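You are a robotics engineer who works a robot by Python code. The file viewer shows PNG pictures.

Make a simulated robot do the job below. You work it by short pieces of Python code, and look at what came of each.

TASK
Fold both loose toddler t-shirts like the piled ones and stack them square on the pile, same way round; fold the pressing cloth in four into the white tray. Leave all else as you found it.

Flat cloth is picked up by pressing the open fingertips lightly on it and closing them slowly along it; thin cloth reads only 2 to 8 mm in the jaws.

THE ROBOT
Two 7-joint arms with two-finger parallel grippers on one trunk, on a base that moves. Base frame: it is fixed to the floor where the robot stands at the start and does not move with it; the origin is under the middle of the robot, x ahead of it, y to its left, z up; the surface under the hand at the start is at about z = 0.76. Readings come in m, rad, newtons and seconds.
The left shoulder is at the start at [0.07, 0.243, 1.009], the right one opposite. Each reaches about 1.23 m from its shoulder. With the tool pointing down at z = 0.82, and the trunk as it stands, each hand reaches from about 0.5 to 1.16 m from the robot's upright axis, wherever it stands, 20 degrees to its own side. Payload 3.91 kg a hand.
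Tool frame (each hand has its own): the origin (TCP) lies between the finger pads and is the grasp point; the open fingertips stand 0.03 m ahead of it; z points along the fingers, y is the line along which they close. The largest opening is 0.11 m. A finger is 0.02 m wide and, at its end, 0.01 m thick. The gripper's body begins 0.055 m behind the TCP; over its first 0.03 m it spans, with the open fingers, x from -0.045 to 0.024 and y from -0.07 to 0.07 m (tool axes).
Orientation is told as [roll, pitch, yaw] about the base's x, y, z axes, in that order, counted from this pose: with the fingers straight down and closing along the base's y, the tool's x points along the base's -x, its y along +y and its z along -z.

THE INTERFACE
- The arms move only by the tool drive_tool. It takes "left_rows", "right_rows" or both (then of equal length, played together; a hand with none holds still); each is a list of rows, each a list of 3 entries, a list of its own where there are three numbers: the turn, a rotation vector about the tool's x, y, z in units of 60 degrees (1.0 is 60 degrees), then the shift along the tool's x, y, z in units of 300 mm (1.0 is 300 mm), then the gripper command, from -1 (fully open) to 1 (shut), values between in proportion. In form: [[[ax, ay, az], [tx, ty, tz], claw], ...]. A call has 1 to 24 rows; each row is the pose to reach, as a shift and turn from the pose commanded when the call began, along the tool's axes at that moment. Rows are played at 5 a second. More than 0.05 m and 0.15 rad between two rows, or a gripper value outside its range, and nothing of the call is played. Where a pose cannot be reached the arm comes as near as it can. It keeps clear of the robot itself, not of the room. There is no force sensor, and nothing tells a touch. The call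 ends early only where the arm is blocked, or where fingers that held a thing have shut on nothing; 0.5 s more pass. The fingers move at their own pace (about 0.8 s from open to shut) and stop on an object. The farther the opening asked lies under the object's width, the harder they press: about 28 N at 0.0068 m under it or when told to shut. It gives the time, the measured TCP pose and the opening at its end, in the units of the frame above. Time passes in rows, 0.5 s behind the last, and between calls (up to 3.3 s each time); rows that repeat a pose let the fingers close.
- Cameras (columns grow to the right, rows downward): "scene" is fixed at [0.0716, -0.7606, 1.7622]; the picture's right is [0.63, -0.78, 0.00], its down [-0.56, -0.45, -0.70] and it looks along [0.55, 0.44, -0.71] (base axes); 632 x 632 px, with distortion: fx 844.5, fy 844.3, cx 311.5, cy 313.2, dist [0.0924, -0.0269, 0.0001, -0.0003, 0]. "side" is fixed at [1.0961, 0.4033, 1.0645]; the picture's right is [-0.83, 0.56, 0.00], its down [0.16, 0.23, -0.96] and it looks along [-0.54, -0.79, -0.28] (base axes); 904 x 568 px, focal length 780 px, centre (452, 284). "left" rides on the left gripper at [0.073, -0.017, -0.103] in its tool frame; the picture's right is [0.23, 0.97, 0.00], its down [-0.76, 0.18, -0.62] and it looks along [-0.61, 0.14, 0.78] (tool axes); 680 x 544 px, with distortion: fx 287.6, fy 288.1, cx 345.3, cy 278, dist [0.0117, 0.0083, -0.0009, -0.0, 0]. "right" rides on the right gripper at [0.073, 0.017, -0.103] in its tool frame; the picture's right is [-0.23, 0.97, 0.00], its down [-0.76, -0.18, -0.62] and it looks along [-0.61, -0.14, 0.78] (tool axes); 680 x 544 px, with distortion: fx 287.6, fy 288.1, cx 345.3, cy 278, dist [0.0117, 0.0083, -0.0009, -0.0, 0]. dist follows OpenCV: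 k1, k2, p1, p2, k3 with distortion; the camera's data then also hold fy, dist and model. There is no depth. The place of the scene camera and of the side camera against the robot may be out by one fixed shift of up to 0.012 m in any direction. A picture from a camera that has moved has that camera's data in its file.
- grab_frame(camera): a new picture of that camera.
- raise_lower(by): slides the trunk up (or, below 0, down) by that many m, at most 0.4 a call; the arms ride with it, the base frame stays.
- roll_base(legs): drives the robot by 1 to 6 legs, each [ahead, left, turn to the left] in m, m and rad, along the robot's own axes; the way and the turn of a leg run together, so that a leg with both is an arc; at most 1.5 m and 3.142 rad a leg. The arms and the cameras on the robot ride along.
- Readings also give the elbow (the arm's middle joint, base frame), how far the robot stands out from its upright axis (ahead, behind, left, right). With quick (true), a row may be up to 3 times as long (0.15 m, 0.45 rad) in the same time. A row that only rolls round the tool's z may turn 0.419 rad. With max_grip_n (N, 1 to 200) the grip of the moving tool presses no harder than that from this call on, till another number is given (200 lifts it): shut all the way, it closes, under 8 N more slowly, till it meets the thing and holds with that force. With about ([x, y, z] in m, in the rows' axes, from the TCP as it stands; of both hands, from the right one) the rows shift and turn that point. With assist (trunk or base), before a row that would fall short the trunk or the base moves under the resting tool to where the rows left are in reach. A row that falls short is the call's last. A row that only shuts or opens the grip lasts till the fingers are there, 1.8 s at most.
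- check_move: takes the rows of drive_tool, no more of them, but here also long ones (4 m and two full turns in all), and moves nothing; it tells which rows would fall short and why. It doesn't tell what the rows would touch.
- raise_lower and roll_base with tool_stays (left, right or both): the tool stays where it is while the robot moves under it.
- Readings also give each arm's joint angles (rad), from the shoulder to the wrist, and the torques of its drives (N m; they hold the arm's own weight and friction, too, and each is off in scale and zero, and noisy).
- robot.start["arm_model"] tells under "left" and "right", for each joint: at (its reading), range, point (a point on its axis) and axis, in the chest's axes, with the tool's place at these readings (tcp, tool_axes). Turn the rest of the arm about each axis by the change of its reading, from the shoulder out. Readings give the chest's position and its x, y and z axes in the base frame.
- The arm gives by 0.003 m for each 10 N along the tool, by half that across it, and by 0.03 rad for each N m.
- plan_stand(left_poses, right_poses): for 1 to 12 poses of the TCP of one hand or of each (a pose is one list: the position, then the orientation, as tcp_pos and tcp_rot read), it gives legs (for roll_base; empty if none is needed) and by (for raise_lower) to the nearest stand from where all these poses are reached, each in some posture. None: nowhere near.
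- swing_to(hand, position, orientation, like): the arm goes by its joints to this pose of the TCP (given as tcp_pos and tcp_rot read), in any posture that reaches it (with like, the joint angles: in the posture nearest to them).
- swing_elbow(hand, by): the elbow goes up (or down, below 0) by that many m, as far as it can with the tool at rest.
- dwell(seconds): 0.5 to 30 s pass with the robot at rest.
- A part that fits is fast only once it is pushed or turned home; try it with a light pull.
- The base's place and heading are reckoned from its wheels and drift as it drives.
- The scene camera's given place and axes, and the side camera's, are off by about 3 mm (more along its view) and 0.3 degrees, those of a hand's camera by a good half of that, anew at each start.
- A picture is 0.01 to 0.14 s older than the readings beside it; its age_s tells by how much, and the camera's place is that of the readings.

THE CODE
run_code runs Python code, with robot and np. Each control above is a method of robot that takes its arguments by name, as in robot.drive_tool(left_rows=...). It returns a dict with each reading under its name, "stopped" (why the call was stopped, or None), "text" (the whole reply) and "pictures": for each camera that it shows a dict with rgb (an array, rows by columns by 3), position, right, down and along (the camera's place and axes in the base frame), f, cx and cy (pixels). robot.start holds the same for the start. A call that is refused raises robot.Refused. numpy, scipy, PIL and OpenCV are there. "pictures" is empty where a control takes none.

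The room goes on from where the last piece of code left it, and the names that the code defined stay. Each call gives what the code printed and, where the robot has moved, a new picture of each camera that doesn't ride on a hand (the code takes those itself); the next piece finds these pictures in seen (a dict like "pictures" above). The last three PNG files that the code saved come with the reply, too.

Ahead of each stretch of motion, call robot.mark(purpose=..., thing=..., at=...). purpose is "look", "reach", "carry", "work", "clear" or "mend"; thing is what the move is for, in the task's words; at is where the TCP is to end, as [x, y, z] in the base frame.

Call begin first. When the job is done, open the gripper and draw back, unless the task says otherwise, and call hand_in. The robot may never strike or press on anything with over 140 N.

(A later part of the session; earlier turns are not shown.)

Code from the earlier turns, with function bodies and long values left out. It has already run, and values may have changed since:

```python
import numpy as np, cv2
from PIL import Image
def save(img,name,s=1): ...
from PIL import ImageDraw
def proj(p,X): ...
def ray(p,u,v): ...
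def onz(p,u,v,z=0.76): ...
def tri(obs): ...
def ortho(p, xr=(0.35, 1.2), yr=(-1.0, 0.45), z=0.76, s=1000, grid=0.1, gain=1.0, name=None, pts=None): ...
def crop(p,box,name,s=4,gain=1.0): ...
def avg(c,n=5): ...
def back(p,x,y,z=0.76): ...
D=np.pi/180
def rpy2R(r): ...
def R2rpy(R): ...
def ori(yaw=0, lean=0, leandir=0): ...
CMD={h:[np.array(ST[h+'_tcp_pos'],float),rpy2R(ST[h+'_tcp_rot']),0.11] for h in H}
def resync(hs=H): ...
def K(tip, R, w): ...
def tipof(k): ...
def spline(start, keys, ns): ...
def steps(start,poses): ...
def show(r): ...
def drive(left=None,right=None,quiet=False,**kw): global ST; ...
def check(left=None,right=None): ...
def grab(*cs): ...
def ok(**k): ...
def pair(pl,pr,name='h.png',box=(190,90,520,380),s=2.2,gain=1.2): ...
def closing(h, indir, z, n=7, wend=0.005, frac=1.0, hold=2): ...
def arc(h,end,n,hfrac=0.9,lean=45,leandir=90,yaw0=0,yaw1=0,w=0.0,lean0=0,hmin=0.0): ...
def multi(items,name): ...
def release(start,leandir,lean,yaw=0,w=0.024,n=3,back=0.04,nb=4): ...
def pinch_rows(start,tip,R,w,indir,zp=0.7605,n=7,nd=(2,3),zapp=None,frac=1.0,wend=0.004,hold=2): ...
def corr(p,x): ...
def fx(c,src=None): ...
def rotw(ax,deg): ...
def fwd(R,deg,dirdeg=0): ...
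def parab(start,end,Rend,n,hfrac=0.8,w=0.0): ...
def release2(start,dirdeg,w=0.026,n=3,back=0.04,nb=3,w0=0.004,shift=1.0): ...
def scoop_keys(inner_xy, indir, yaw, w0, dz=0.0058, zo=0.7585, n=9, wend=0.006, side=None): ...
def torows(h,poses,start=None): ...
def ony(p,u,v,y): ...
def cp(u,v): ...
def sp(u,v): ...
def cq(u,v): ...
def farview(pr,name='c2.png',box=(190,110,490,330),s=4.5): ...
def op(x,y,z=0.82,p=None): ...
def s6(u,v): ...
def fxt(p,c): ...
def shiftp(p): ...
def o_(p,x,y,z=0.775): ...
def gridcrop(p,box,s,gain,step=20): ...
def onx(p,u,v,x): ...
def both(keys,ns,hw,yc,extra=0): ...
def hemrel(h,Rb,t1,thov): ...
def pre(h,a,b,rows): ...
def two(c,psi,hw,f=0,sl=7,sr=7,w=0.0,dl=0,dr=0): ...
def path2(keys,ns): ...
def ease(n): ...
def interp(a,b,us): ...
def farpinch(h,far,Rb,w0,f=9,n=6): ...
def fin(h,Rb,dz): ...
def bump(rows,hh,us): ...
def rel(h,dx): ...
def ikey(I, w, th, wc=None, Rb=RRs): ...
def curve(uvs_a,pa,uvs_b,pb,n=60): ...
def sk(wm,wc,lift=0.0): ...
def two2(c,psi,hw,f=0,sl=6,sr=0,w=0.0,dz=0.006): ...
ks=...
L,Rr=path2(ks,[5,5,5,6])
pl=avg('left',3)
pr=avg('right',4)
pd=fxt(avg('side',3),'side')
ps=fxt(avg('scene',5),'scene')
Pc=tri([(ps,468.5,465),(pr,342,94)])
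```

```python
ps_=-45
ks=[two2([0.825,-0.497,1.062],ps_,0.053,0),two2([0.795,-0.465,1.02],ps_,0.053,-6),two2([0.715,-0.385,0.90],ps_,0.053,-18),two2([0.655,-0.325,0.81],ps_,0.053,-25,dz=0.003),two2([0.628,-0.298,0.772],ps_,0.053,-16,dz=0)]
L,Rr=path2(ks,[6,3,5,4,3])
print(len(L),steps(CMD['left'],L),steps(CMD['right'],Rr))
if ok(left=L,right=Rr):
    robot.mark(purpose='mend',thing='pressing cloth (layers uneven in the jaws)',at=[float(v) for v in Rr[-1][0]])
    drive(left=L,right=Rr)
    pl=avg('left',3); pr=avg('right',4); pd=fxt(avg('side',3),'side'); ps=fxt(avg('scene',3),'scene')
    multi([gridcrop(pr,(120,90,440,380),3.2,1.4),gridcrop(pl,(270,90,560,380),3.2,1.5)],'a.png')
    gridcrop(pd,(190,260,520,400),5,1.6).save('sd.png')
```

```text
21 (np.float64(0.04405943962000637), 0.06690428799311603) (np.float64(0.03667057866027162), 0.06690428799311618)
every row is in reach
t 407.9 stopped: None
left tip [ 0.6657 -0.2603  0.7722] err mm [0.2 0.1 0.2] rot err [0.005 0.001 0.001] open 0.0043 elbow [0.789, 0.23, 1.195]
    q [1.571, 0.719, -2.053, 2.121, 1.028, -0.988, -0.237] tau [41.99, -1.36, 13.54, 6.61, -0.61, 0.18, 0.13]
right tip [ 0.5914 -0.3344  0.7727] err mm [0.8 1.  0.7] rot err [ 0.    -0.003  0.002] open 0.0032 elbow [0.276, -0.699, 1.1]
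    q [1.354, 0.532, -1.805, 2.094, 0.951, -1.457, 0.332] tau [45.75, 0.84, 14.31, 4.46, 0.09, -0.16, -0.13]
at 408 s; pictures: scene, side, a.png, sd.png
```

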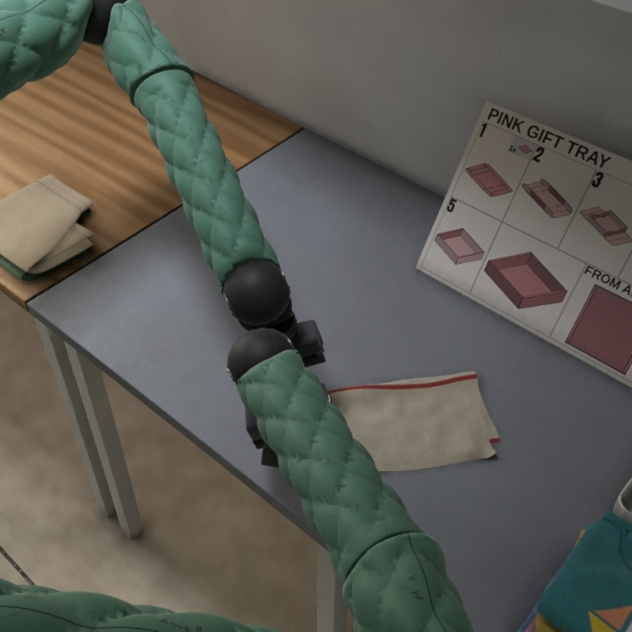

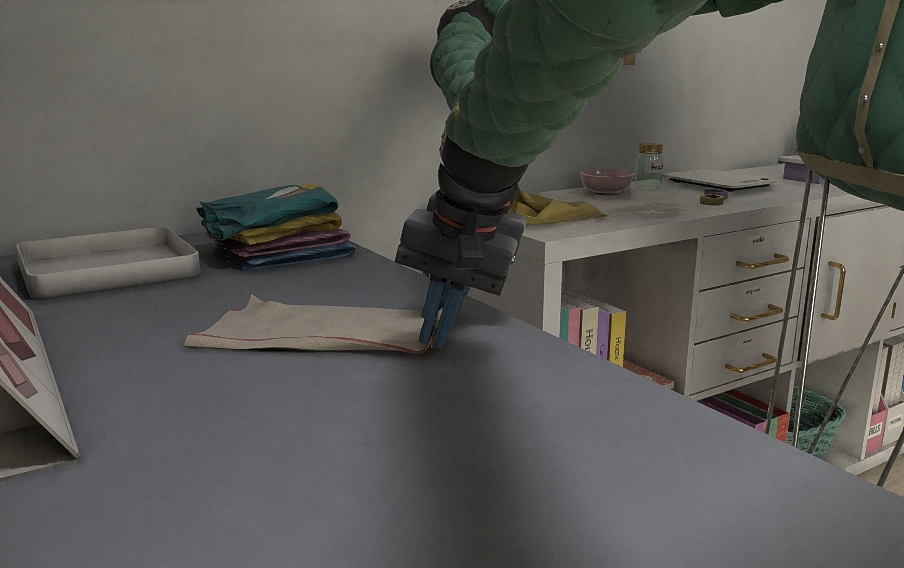

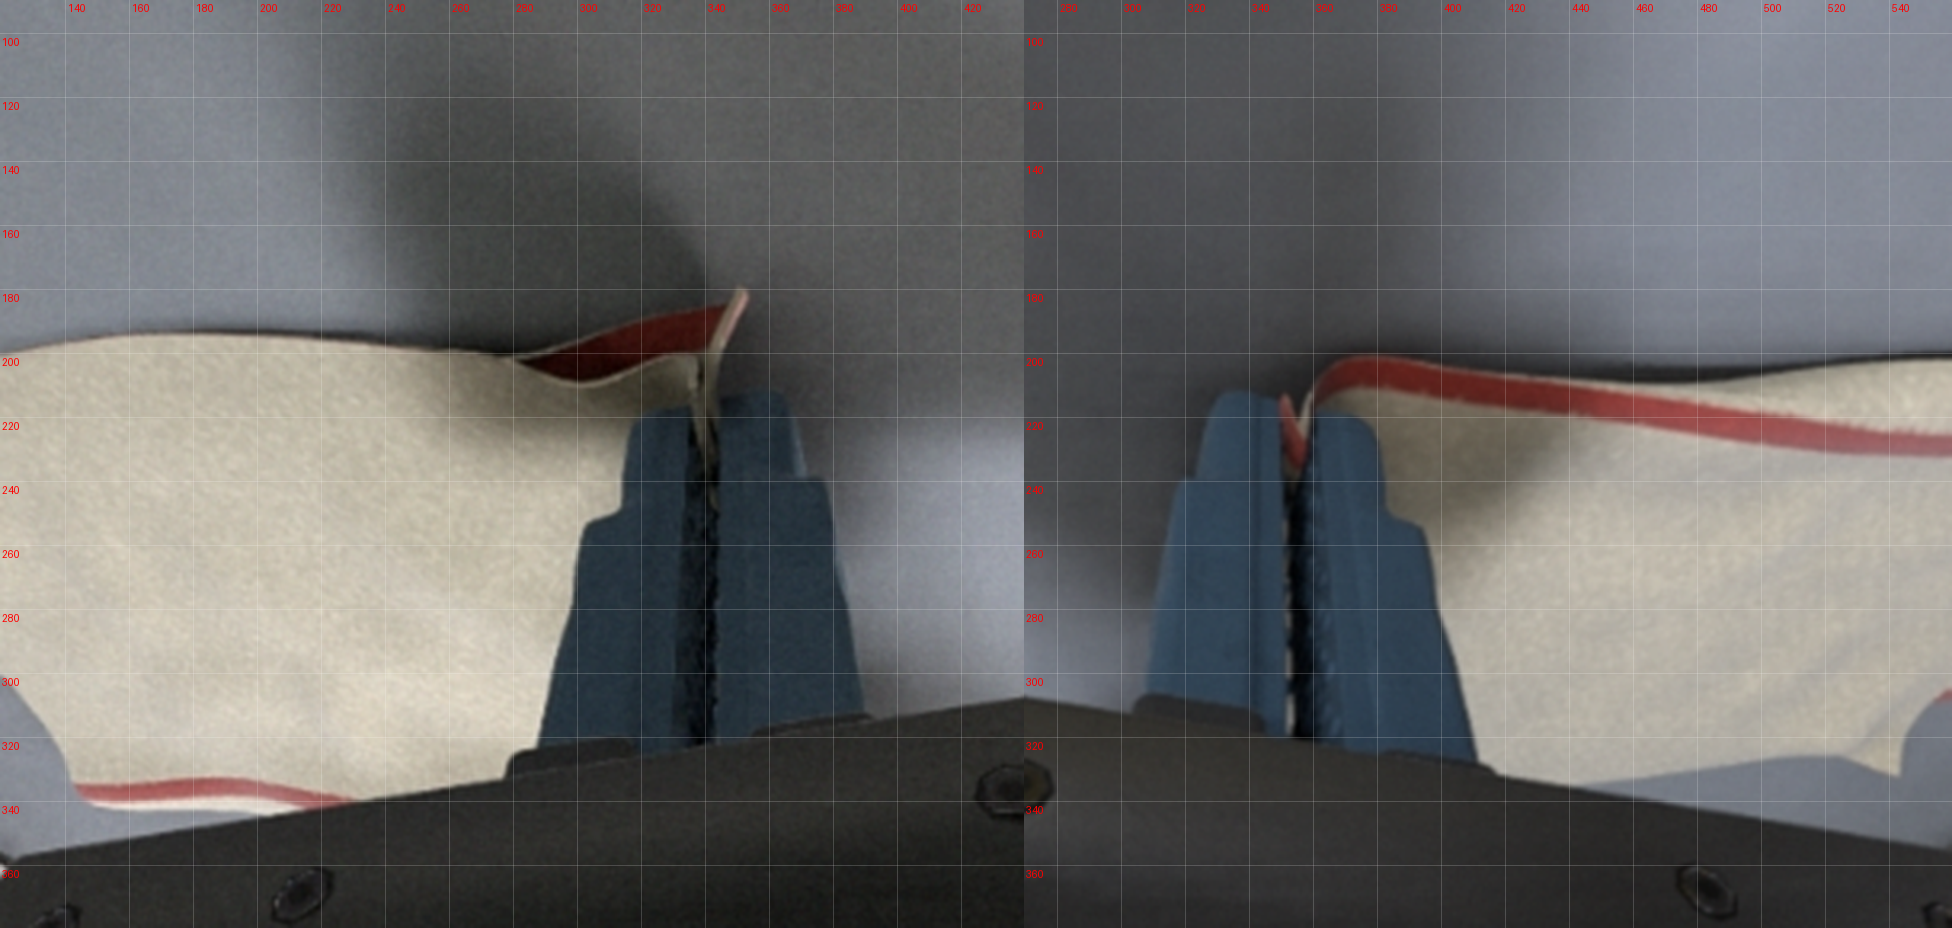

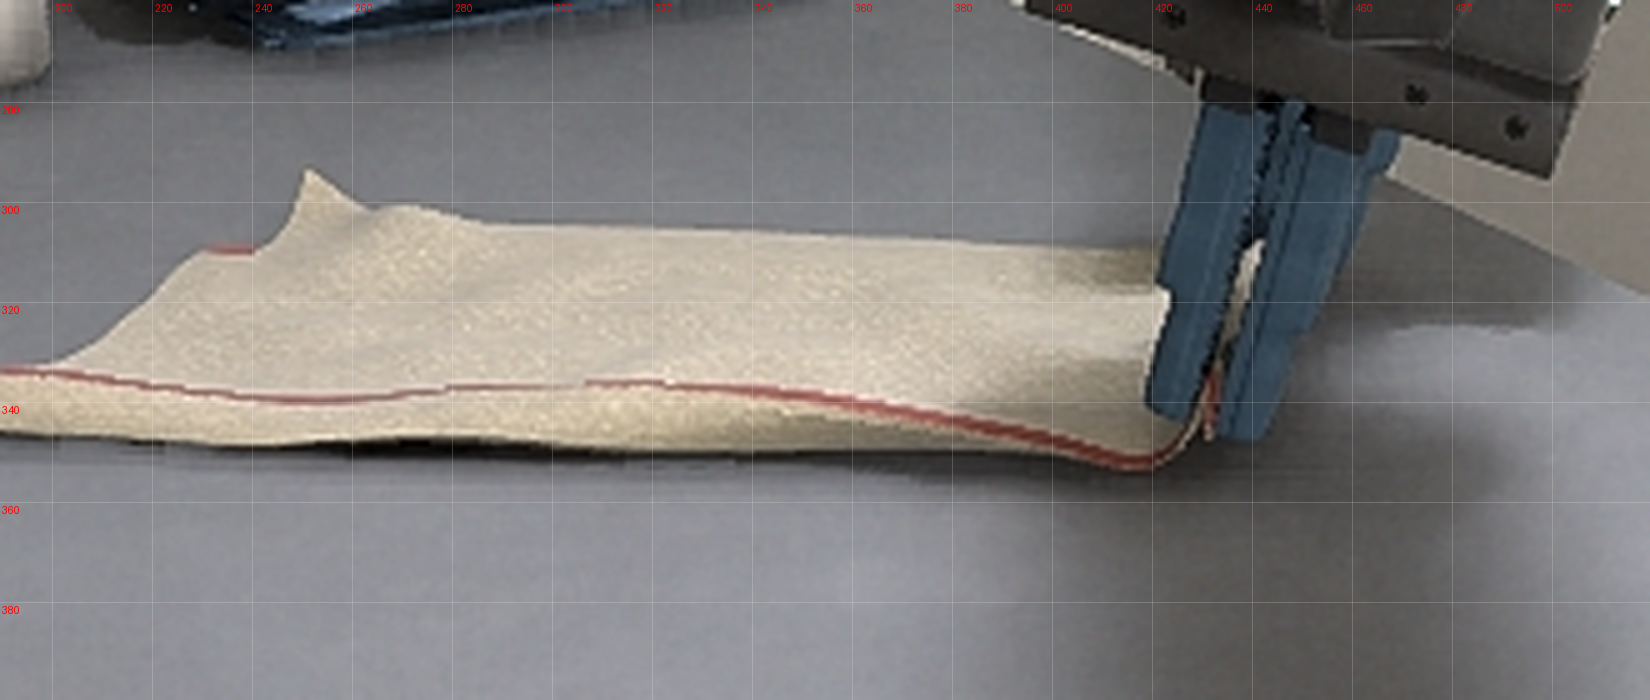

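```python
ps=fxt(avg('scene',8),'scene'); pr=avg('right',6); pl=avg('left',4)
def rortho(p,c,psi,ar,nr,z,s,gain,step=0.02):
    a=np.array([np.cos(psi*D),np.sin(psi*D),0]); n=np.array([-np.sin(psi*D),np.cos(psi*D),0])
    As=np.arange(ar[1],ar[0],-1/s); Ns=np.arange(nr[1],nr[0],-1/s); Ag,Ng=np.meshgrid(As,Ns,indexing='ij')
    X=np.array([c[0],c[1],z])+Ag[...,None]*a+Ng[...,None]*n
    uv=proj(p,X).astype(np.float32); im=cv2.remap(p['rgb'],uv[...,0],uv[...,1],cv2.INTER_CUBIC)
    I=Image.fromarray(np.clip(im*float(gain),0,255).astype(np.uint8)); Dd=ImageDraw.Draw(I,'RGBA')
    for v in np.arange(np.ceil(ar[0]/step)*step,ar[1],step): r=(ar[1]-v)*s; Dd.line([(0,r),(I.width,r)],fill=(255,255,255,60)); Dd.text((2,r+1),'%.2f'%v,fill=(255,255,0))
    for v in np.arange(np.ceil(nr[0]/step)*step,nr[1],step): q=(nr[1]-v)*s; Dd.line([(q,0),(q,I.height)],fill=(255,255,255,60)); Dd.text((q+2,2),'%.2f'%v,fill=(255,255,0))
    return I
C0=[0.628,-0.298]
multi([rortho(p,C0,-45,(-0.03,0.31),(-0.12,0.10),0.763,2800,g) for p,g in ((ps,1.7),(pl,1.5),(pr,1.4))],'a.png')
```

```text
at 408 s; pictures: a.png
```

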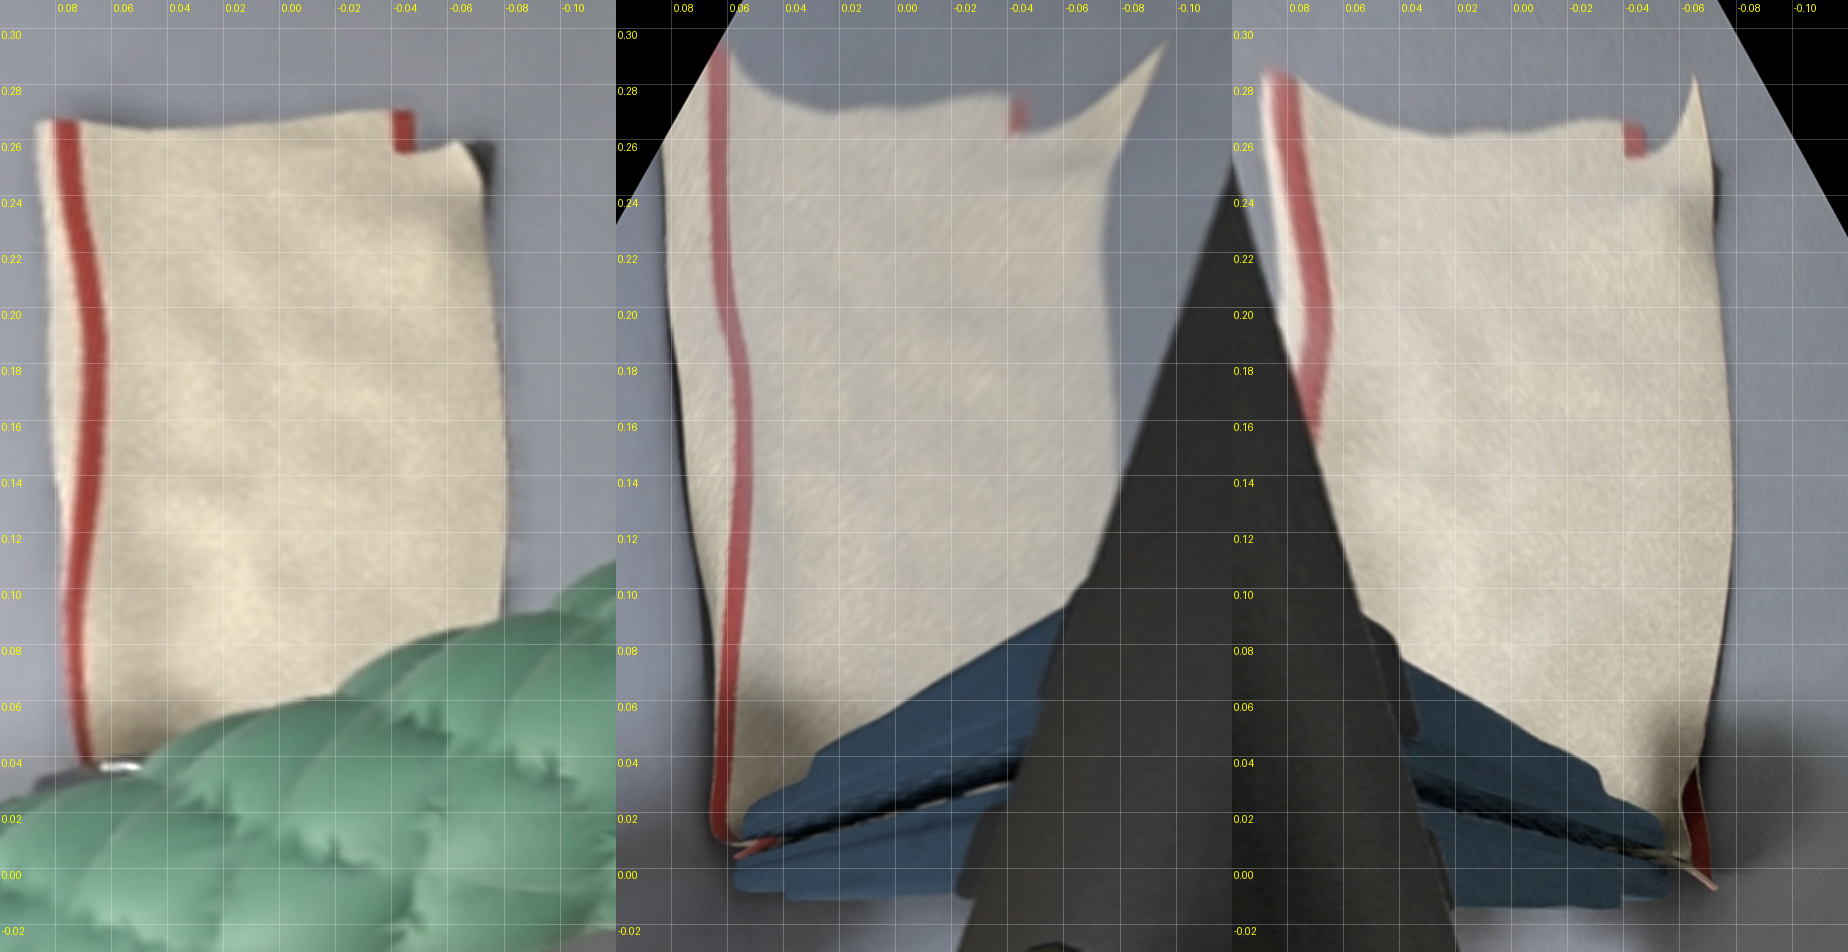

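```python
aF=np.array([np.cos(ps_*D),np.sin(ps_*D),0]); nF=np.array([-np.sin(ps_*D),np.cos(ps_*D),0])
RR0=ori(90+ps_); Rw=fwd(RR0,2,ps_)
t0=tipof(CMD['right'])-aF*0.008; t0[2]=0.7602
Rr=spline(CMD['right'],[K(t0+[0,0,0.005],fwd(RR0,-4,ps_),0),K(t0,Rw,0)],[2,2])
tl=tipof(CMD['left'])-aF*0.004; tl[2]=0.769
L=spline(CMD['left'],[K(tl,fwd(ori(-90+ps_,6,90+ps_),-12,ps_),0)],[4])
for i in range(1,4):
    w=0.003+0.014*i/3; Rr.append(K(t0+aF*(w-0.003)/2,Rw,max(w,0.012)))
Rr+=[Rr[-1]]*2
if ok(left=L,right=Rr):
    drive(left=L,right=Rr)
    pl=avg('left',3); pr=avg('right',5); pd=fxt(avg('side',4),'side'); ps=fxt(avg('scene',4),'scene')
    multi([gridcrop(pr,(220,150,420,330),5,1.6),rortho(ps,C0,-45,(-0.01,0.31),(-0.12,0.10),0.763,2800,1.7)],'a.png')
    gridcrop(pd,(340,280,480,370),10,1.7).save('sd.png')
```

```text
every row is in reach
t 409.8 stopped: None
left tip [ 0.6629 -0.2574  0.7692] err mm [0.3 0.3 0.2] rot err [ 0.     0.004 -0.001] open 0.0043 elbow [0.789, 0.225, 1.198]
    q [1.574, 0.709, -2.053, 2.098, 1.126, -0.99, -0.291] tau [43.63, -0.74, 13.9, 5.84, -0.46, 0.1, 0.23]
right tip [ 0.5909 -0.333   0.7631] err mm [1.1 1.7 2.9] rot err [ 0.002  0.002 -0.   ] open 0.0167 elbow [0.264, -0.703, 1.09]
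    q [1.321, 0.553, -1.731, 1.972, 1.286, -1.384, 0.131] tau [45.3, 1.41, 13.65, 3.01, 0.05, -0.09, 0.04]
at 410 s; pictures: scene, side, a.png, sd.png
```

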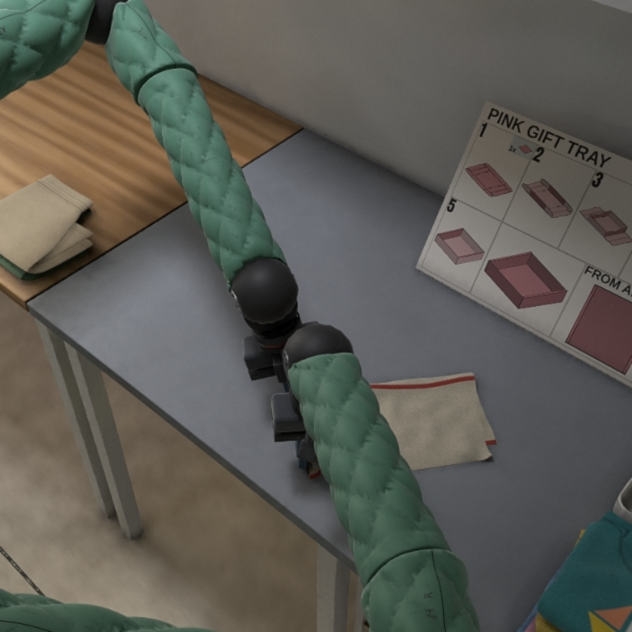

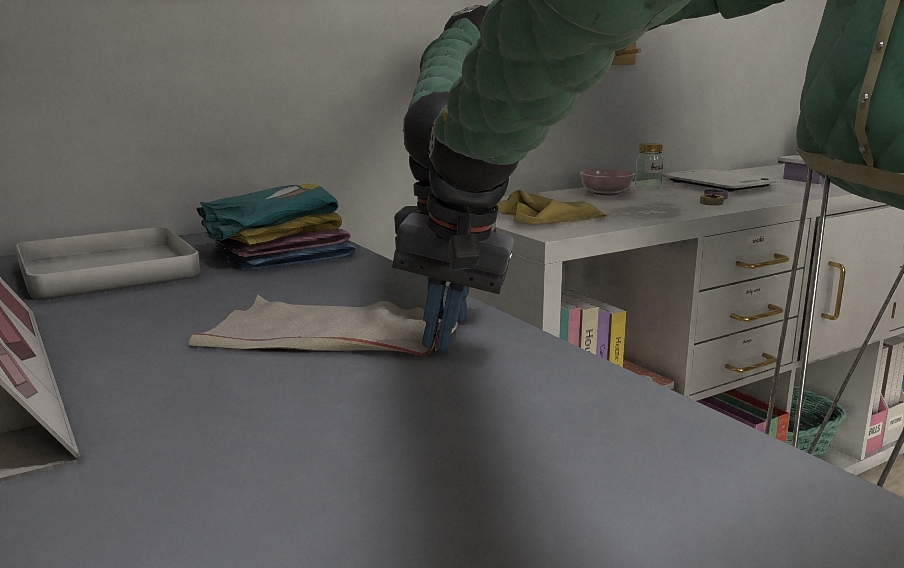

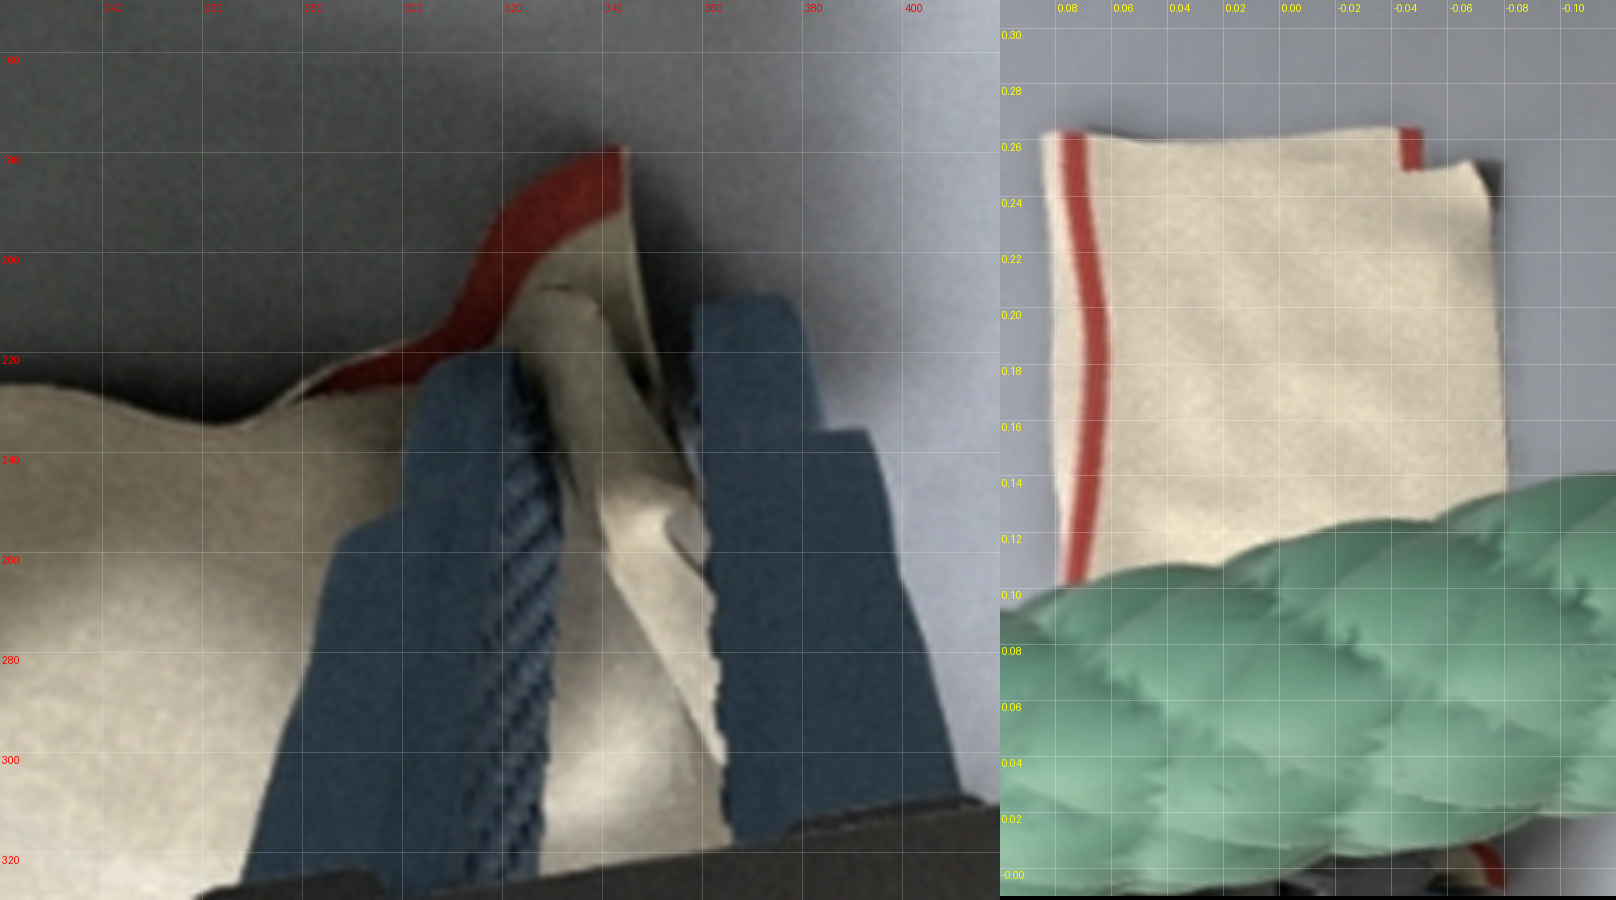

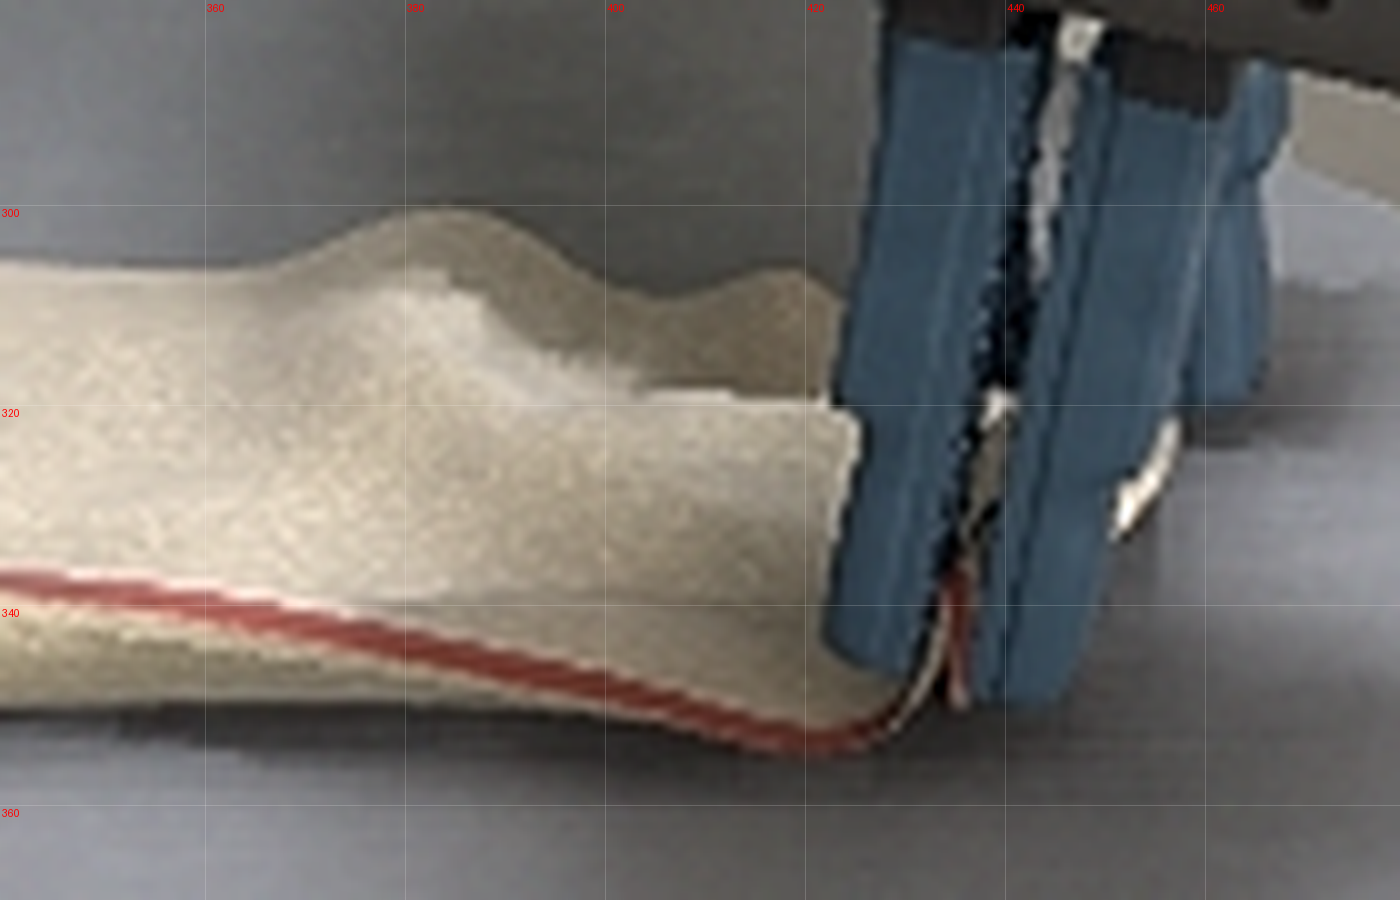

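```python
def AN(a,n,z): return np.array([C0[0],C0[1],z])+a*aF+n*nF
t=tipof(CMD['right']); print((t-AN(0,0,0))@aF,(t-AN(0,0,0))@nF)
Rr=spline(CMD['right'],[K(t-aF*0.015,Rw,0.017)],[2])
Rr+=spline(Rr[-1],[K(t-aF*0.021+[0,0,0.018],fwd(RR0,-3,ps_),0.028),K(AN(0.02,-0.062,0.812),RR0,0.03),K(AN(0.15,-0.066,0.82),RR0,0.03),K(AN(0.243,-0.066,0.80),RR0,0.03)],[2,2,4,4])
print(len(Rr),steps(CMD['right'],Rr))
if ok(right=Rr):
    robot.mark(purpose='mend',thing='pressing cloth (evening its two layers)',at=[float(v) for v in Rr[-1][0]])
    drive(right=Rr)
    pl=avg('left',3); pr=avg('right',5); pd=fxt(avg('side',4),'side'); ps=fxt(avg('scene',4),'scene')
    multi([rortho(p,C0,-45,(-0.05,0.31),(-0.12,0.10),0.763,2700,g) for p,g in ((ps,1.7),(pl,1.5),(pr,1.4))],'a.png')
    gridcrop(pr,(240,120,480,340),4.5,1.5).save('b.png')
    gridcrop(pd,(180,260,500,380),5.5,1.7).save('sd.png')
```

```text
-0.0010000000000000007 -0.05300000000000005
14 (np.float64(0.035299297489564806), 0.04363323129985825)
every row is in reach
t 413.7 stopped: None
left tip [ 0.663  -0.2575  0.7692] err mm [0.4 0.2 0.2] rot err [ 0.     0.004 -0.001] open 0.0043 elbow [0.789, 0.226, 1.198]
    q [1.578, 0.71, -2.053, 2.103, 1.126, -0.993, -0.29] tau [43.66, -1.01, 14.01, 5.89, -0.4, 0.21, 0.15]
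right tip [ 0.7542 -0.5164  0.8005] err mm [ 0.9 -0.   0.5] rot err [ 0.004 -0.004 -0.   ] open 0.0284 elbow [0.288, -0.697, 1.125]
    q [1.398, 0.518, -1.658, 1.504, 1.422, -1.379, -0.323] tau [56.54, 1.66, 17.88, 2.59, 0.41, -0.09, -0.06]
at 414 s; pictures: scene, side, a.png, b.png, sd.png
```

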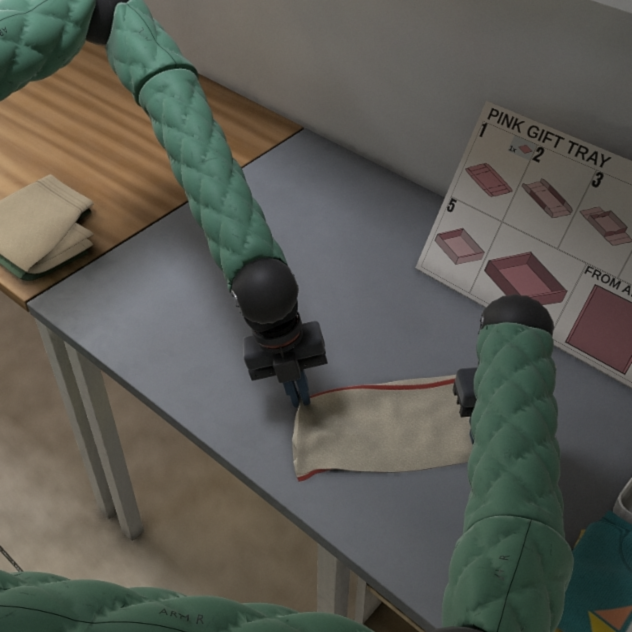

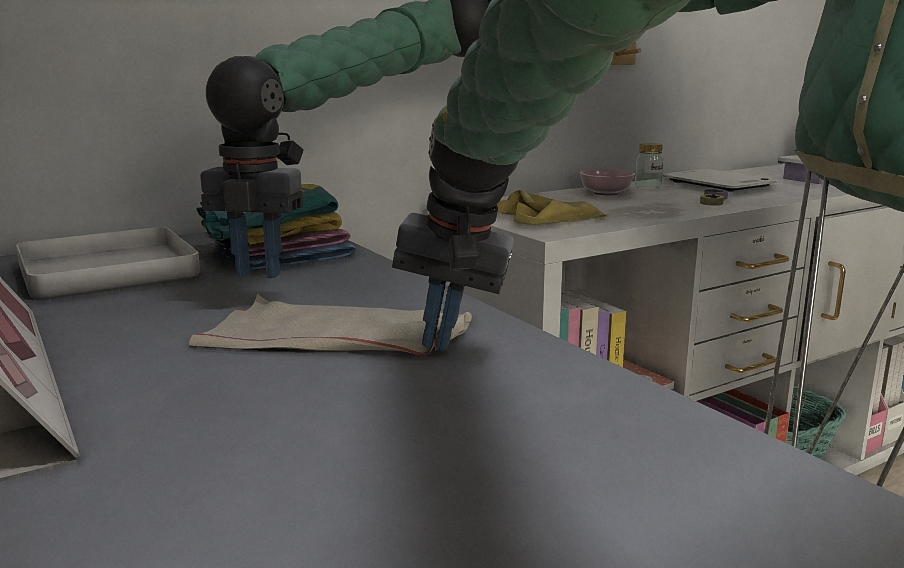

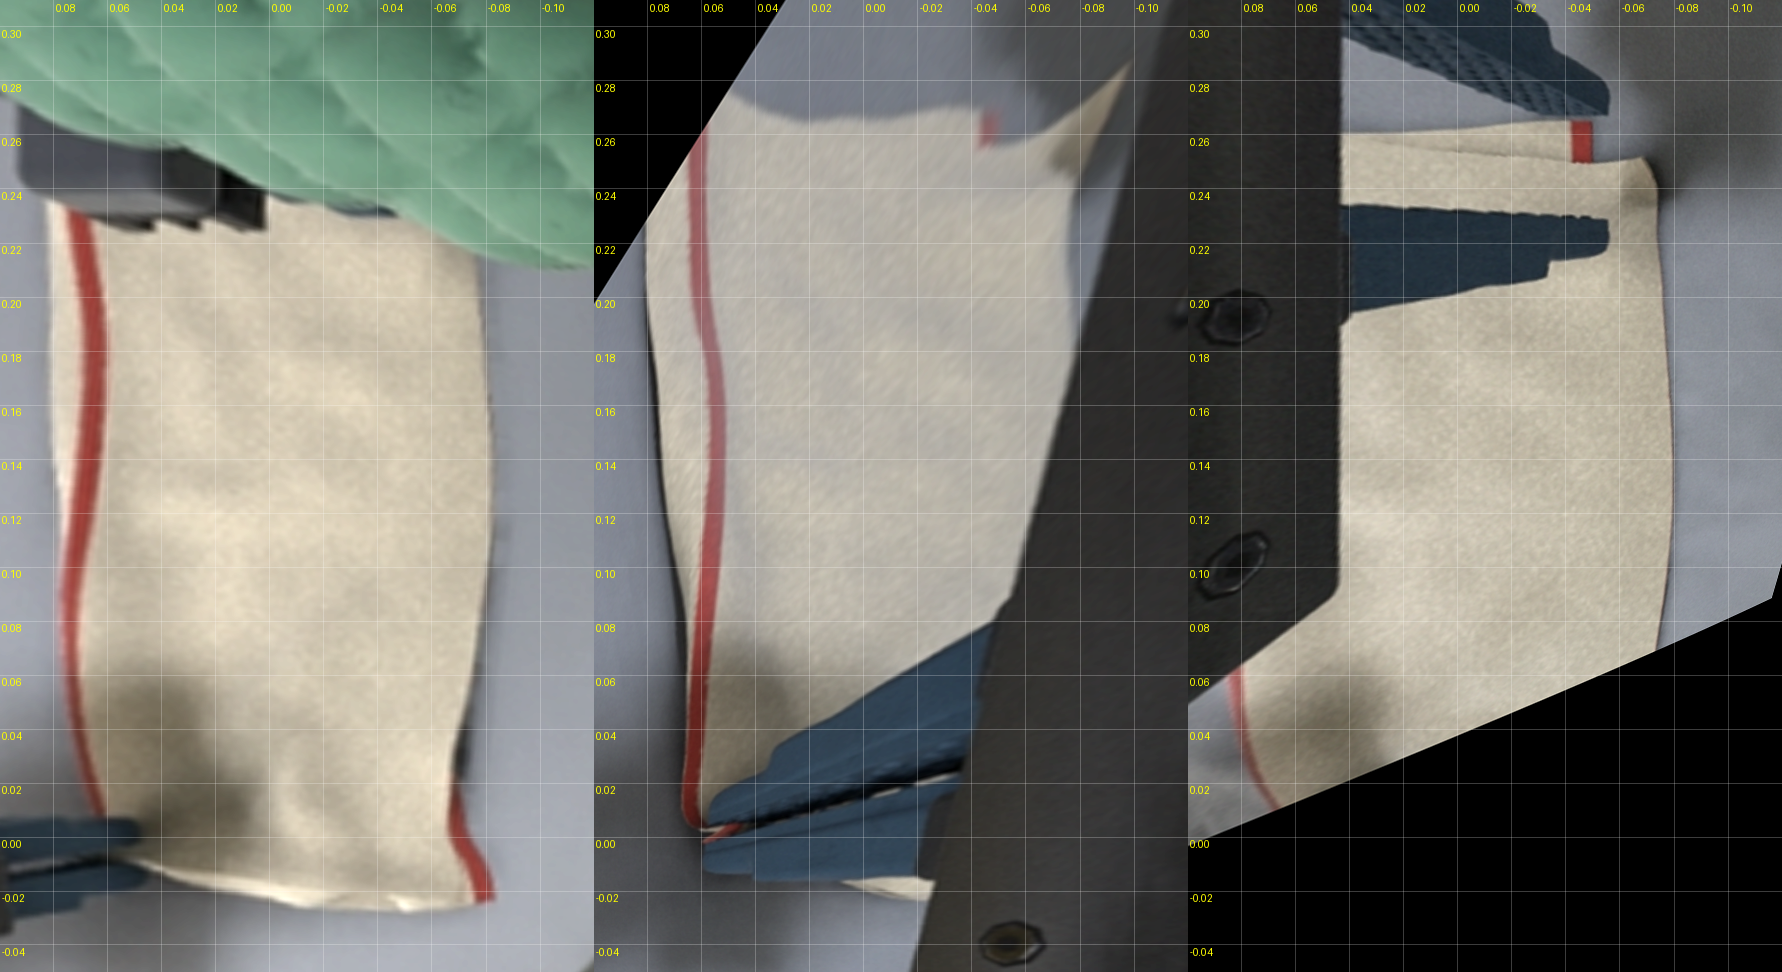

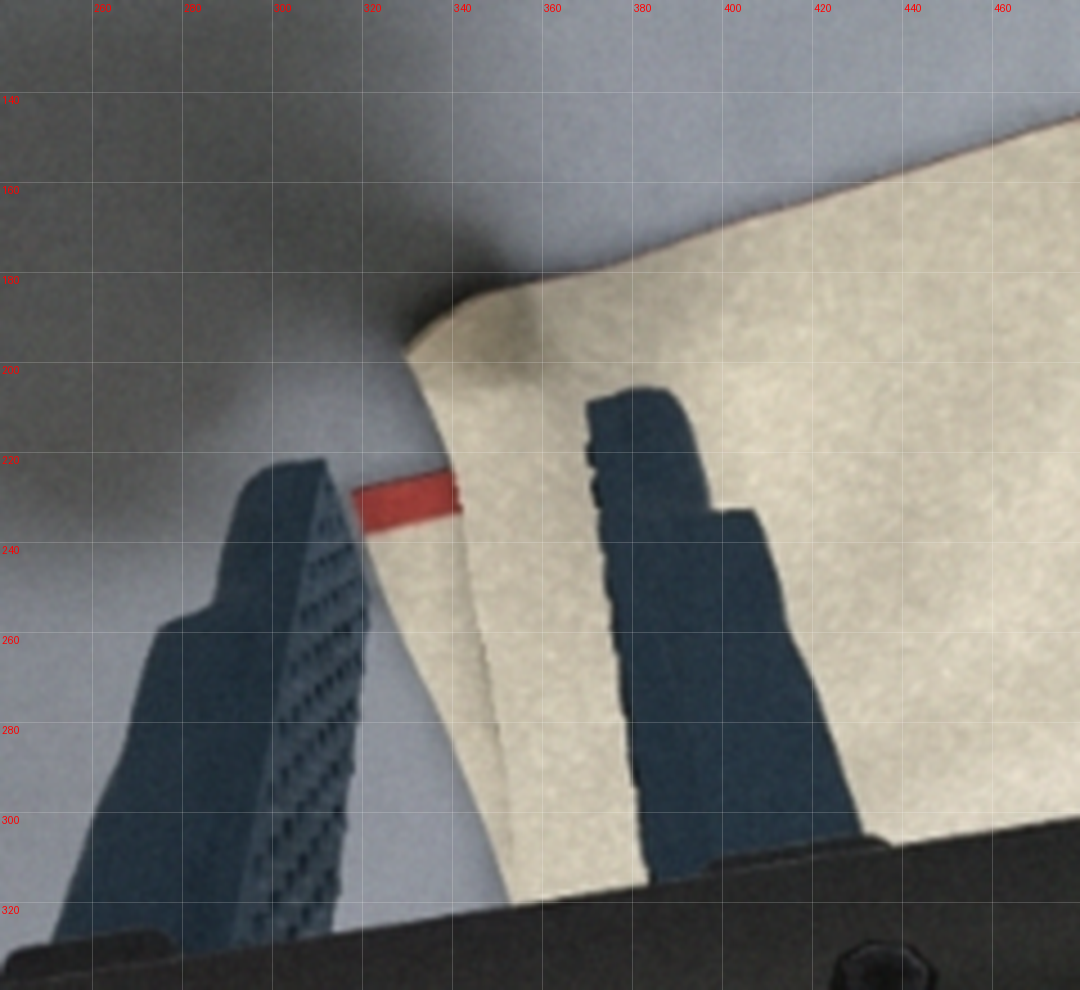

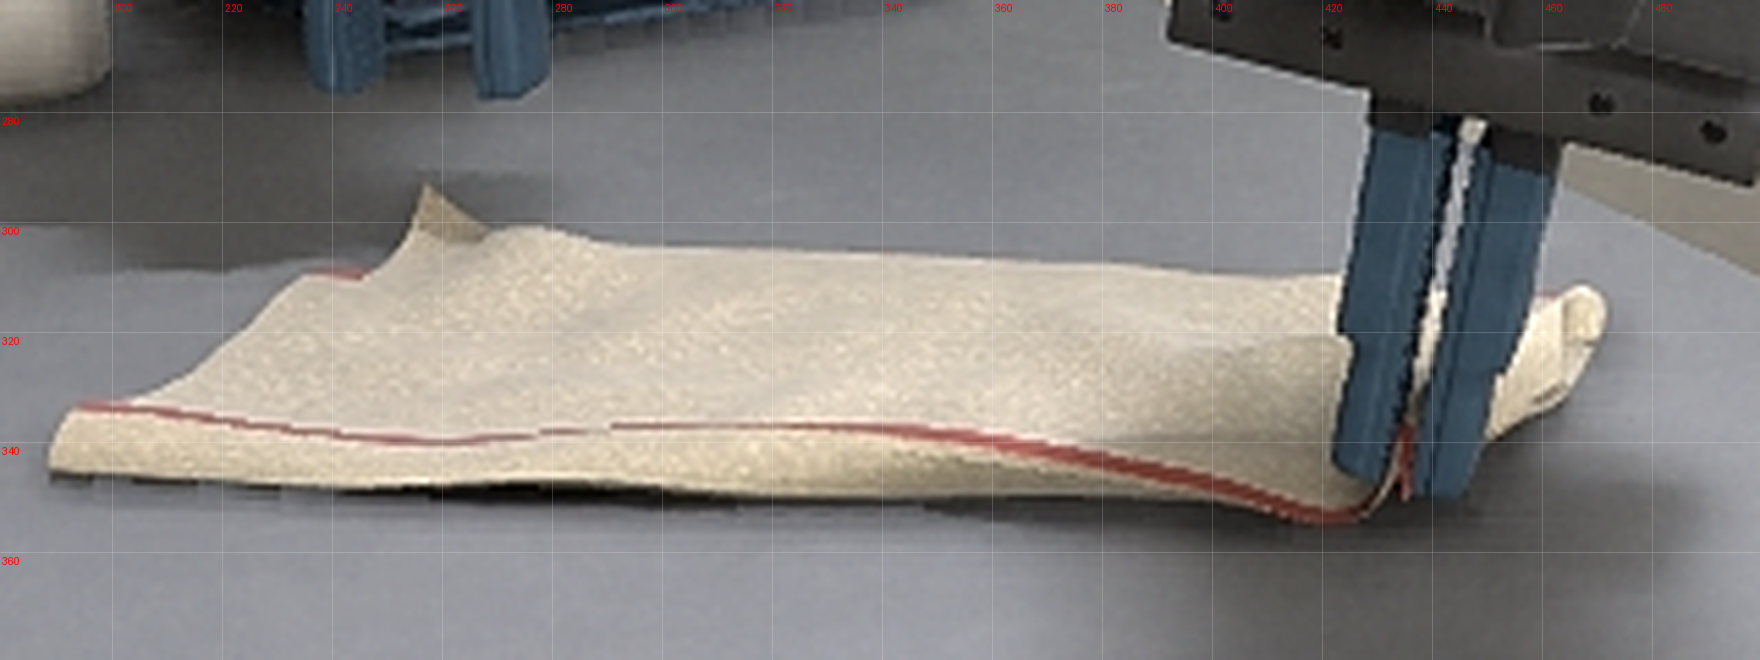

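```python
Rr=pinch_rows(CMD['right'],AN(0.2425,-0.0665,0)[:2],RR0,0.029,-aF,zp=0.7595,n=6,nd=(2,2),zapp=0.774,hold=2)
Rr+=spline(Rr[-1],[K(AN(0.236,-0.045,0.792),fwd(RR0,10,ps_),0),K(AN(0.2425,-0.034,0.792),fwd(RR0,20,ps_),0),K(AN(0.2475,-0.043,0.772),fwd(RR0,26,ps_),0)],[3,2,3])
print(len(Rr),steps(CMD['right'],Rr))
if ok(right=Rr):
    drive(right=Rr)
    pl=avg('left',3); pr=avg('right',5); pd=fxt(avg('side',4),'side'); ps=fxt(avg('scene',4),'scene')
    multi([rortho(p,C0,-45,(-0.05,0.31),(-0.12,0.10),0.763,2700,g) for p,g in ((ps,1.7),(pl,1.5),(pr,1.4))],'a.png')
    gridcrop(pr,(240,120,480,340),4.5,1.5).save('b.png')
    gridcrop(pd,(180,260,500,380),5.5,1.7).save('sd.png')
```

```text
21 (np.float64(0.01818606299473006), 0.08726646259971647)
every row is in reach
t 419.0 stopped: None
left tip [ 0.6629 -0.2572  0.7694] err mm [0.3 0.5 0.4] rot err [ 0.     0.004 -0.001] open 0.0043 elbow [0.789, 0.226, 1.199]
    q [1.576, 0.71, -2.053, 2.103, 1.122, -0.993, -0.288] tau [42.54, -1.73, 13.23, 5.53, -0.55, 0.21, 0.14]
right tip [ 0.7732 -0.5026  0.7723] err mm [0.6 0.8 0.3] rot err [ 0.     0.    -0.001] open 0.0023 elbow [0.347, -0.641, 1.083]
    q [1.318, 0.363, -1.581, 1.119, 1.775, -1.616, -0.585] tau [61.37, 0.41, 14.81, 2.28, 0.6, -0.33, -0.05]
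at 419 s; pictures: scene, side, a.png, b.png, sd.png
```

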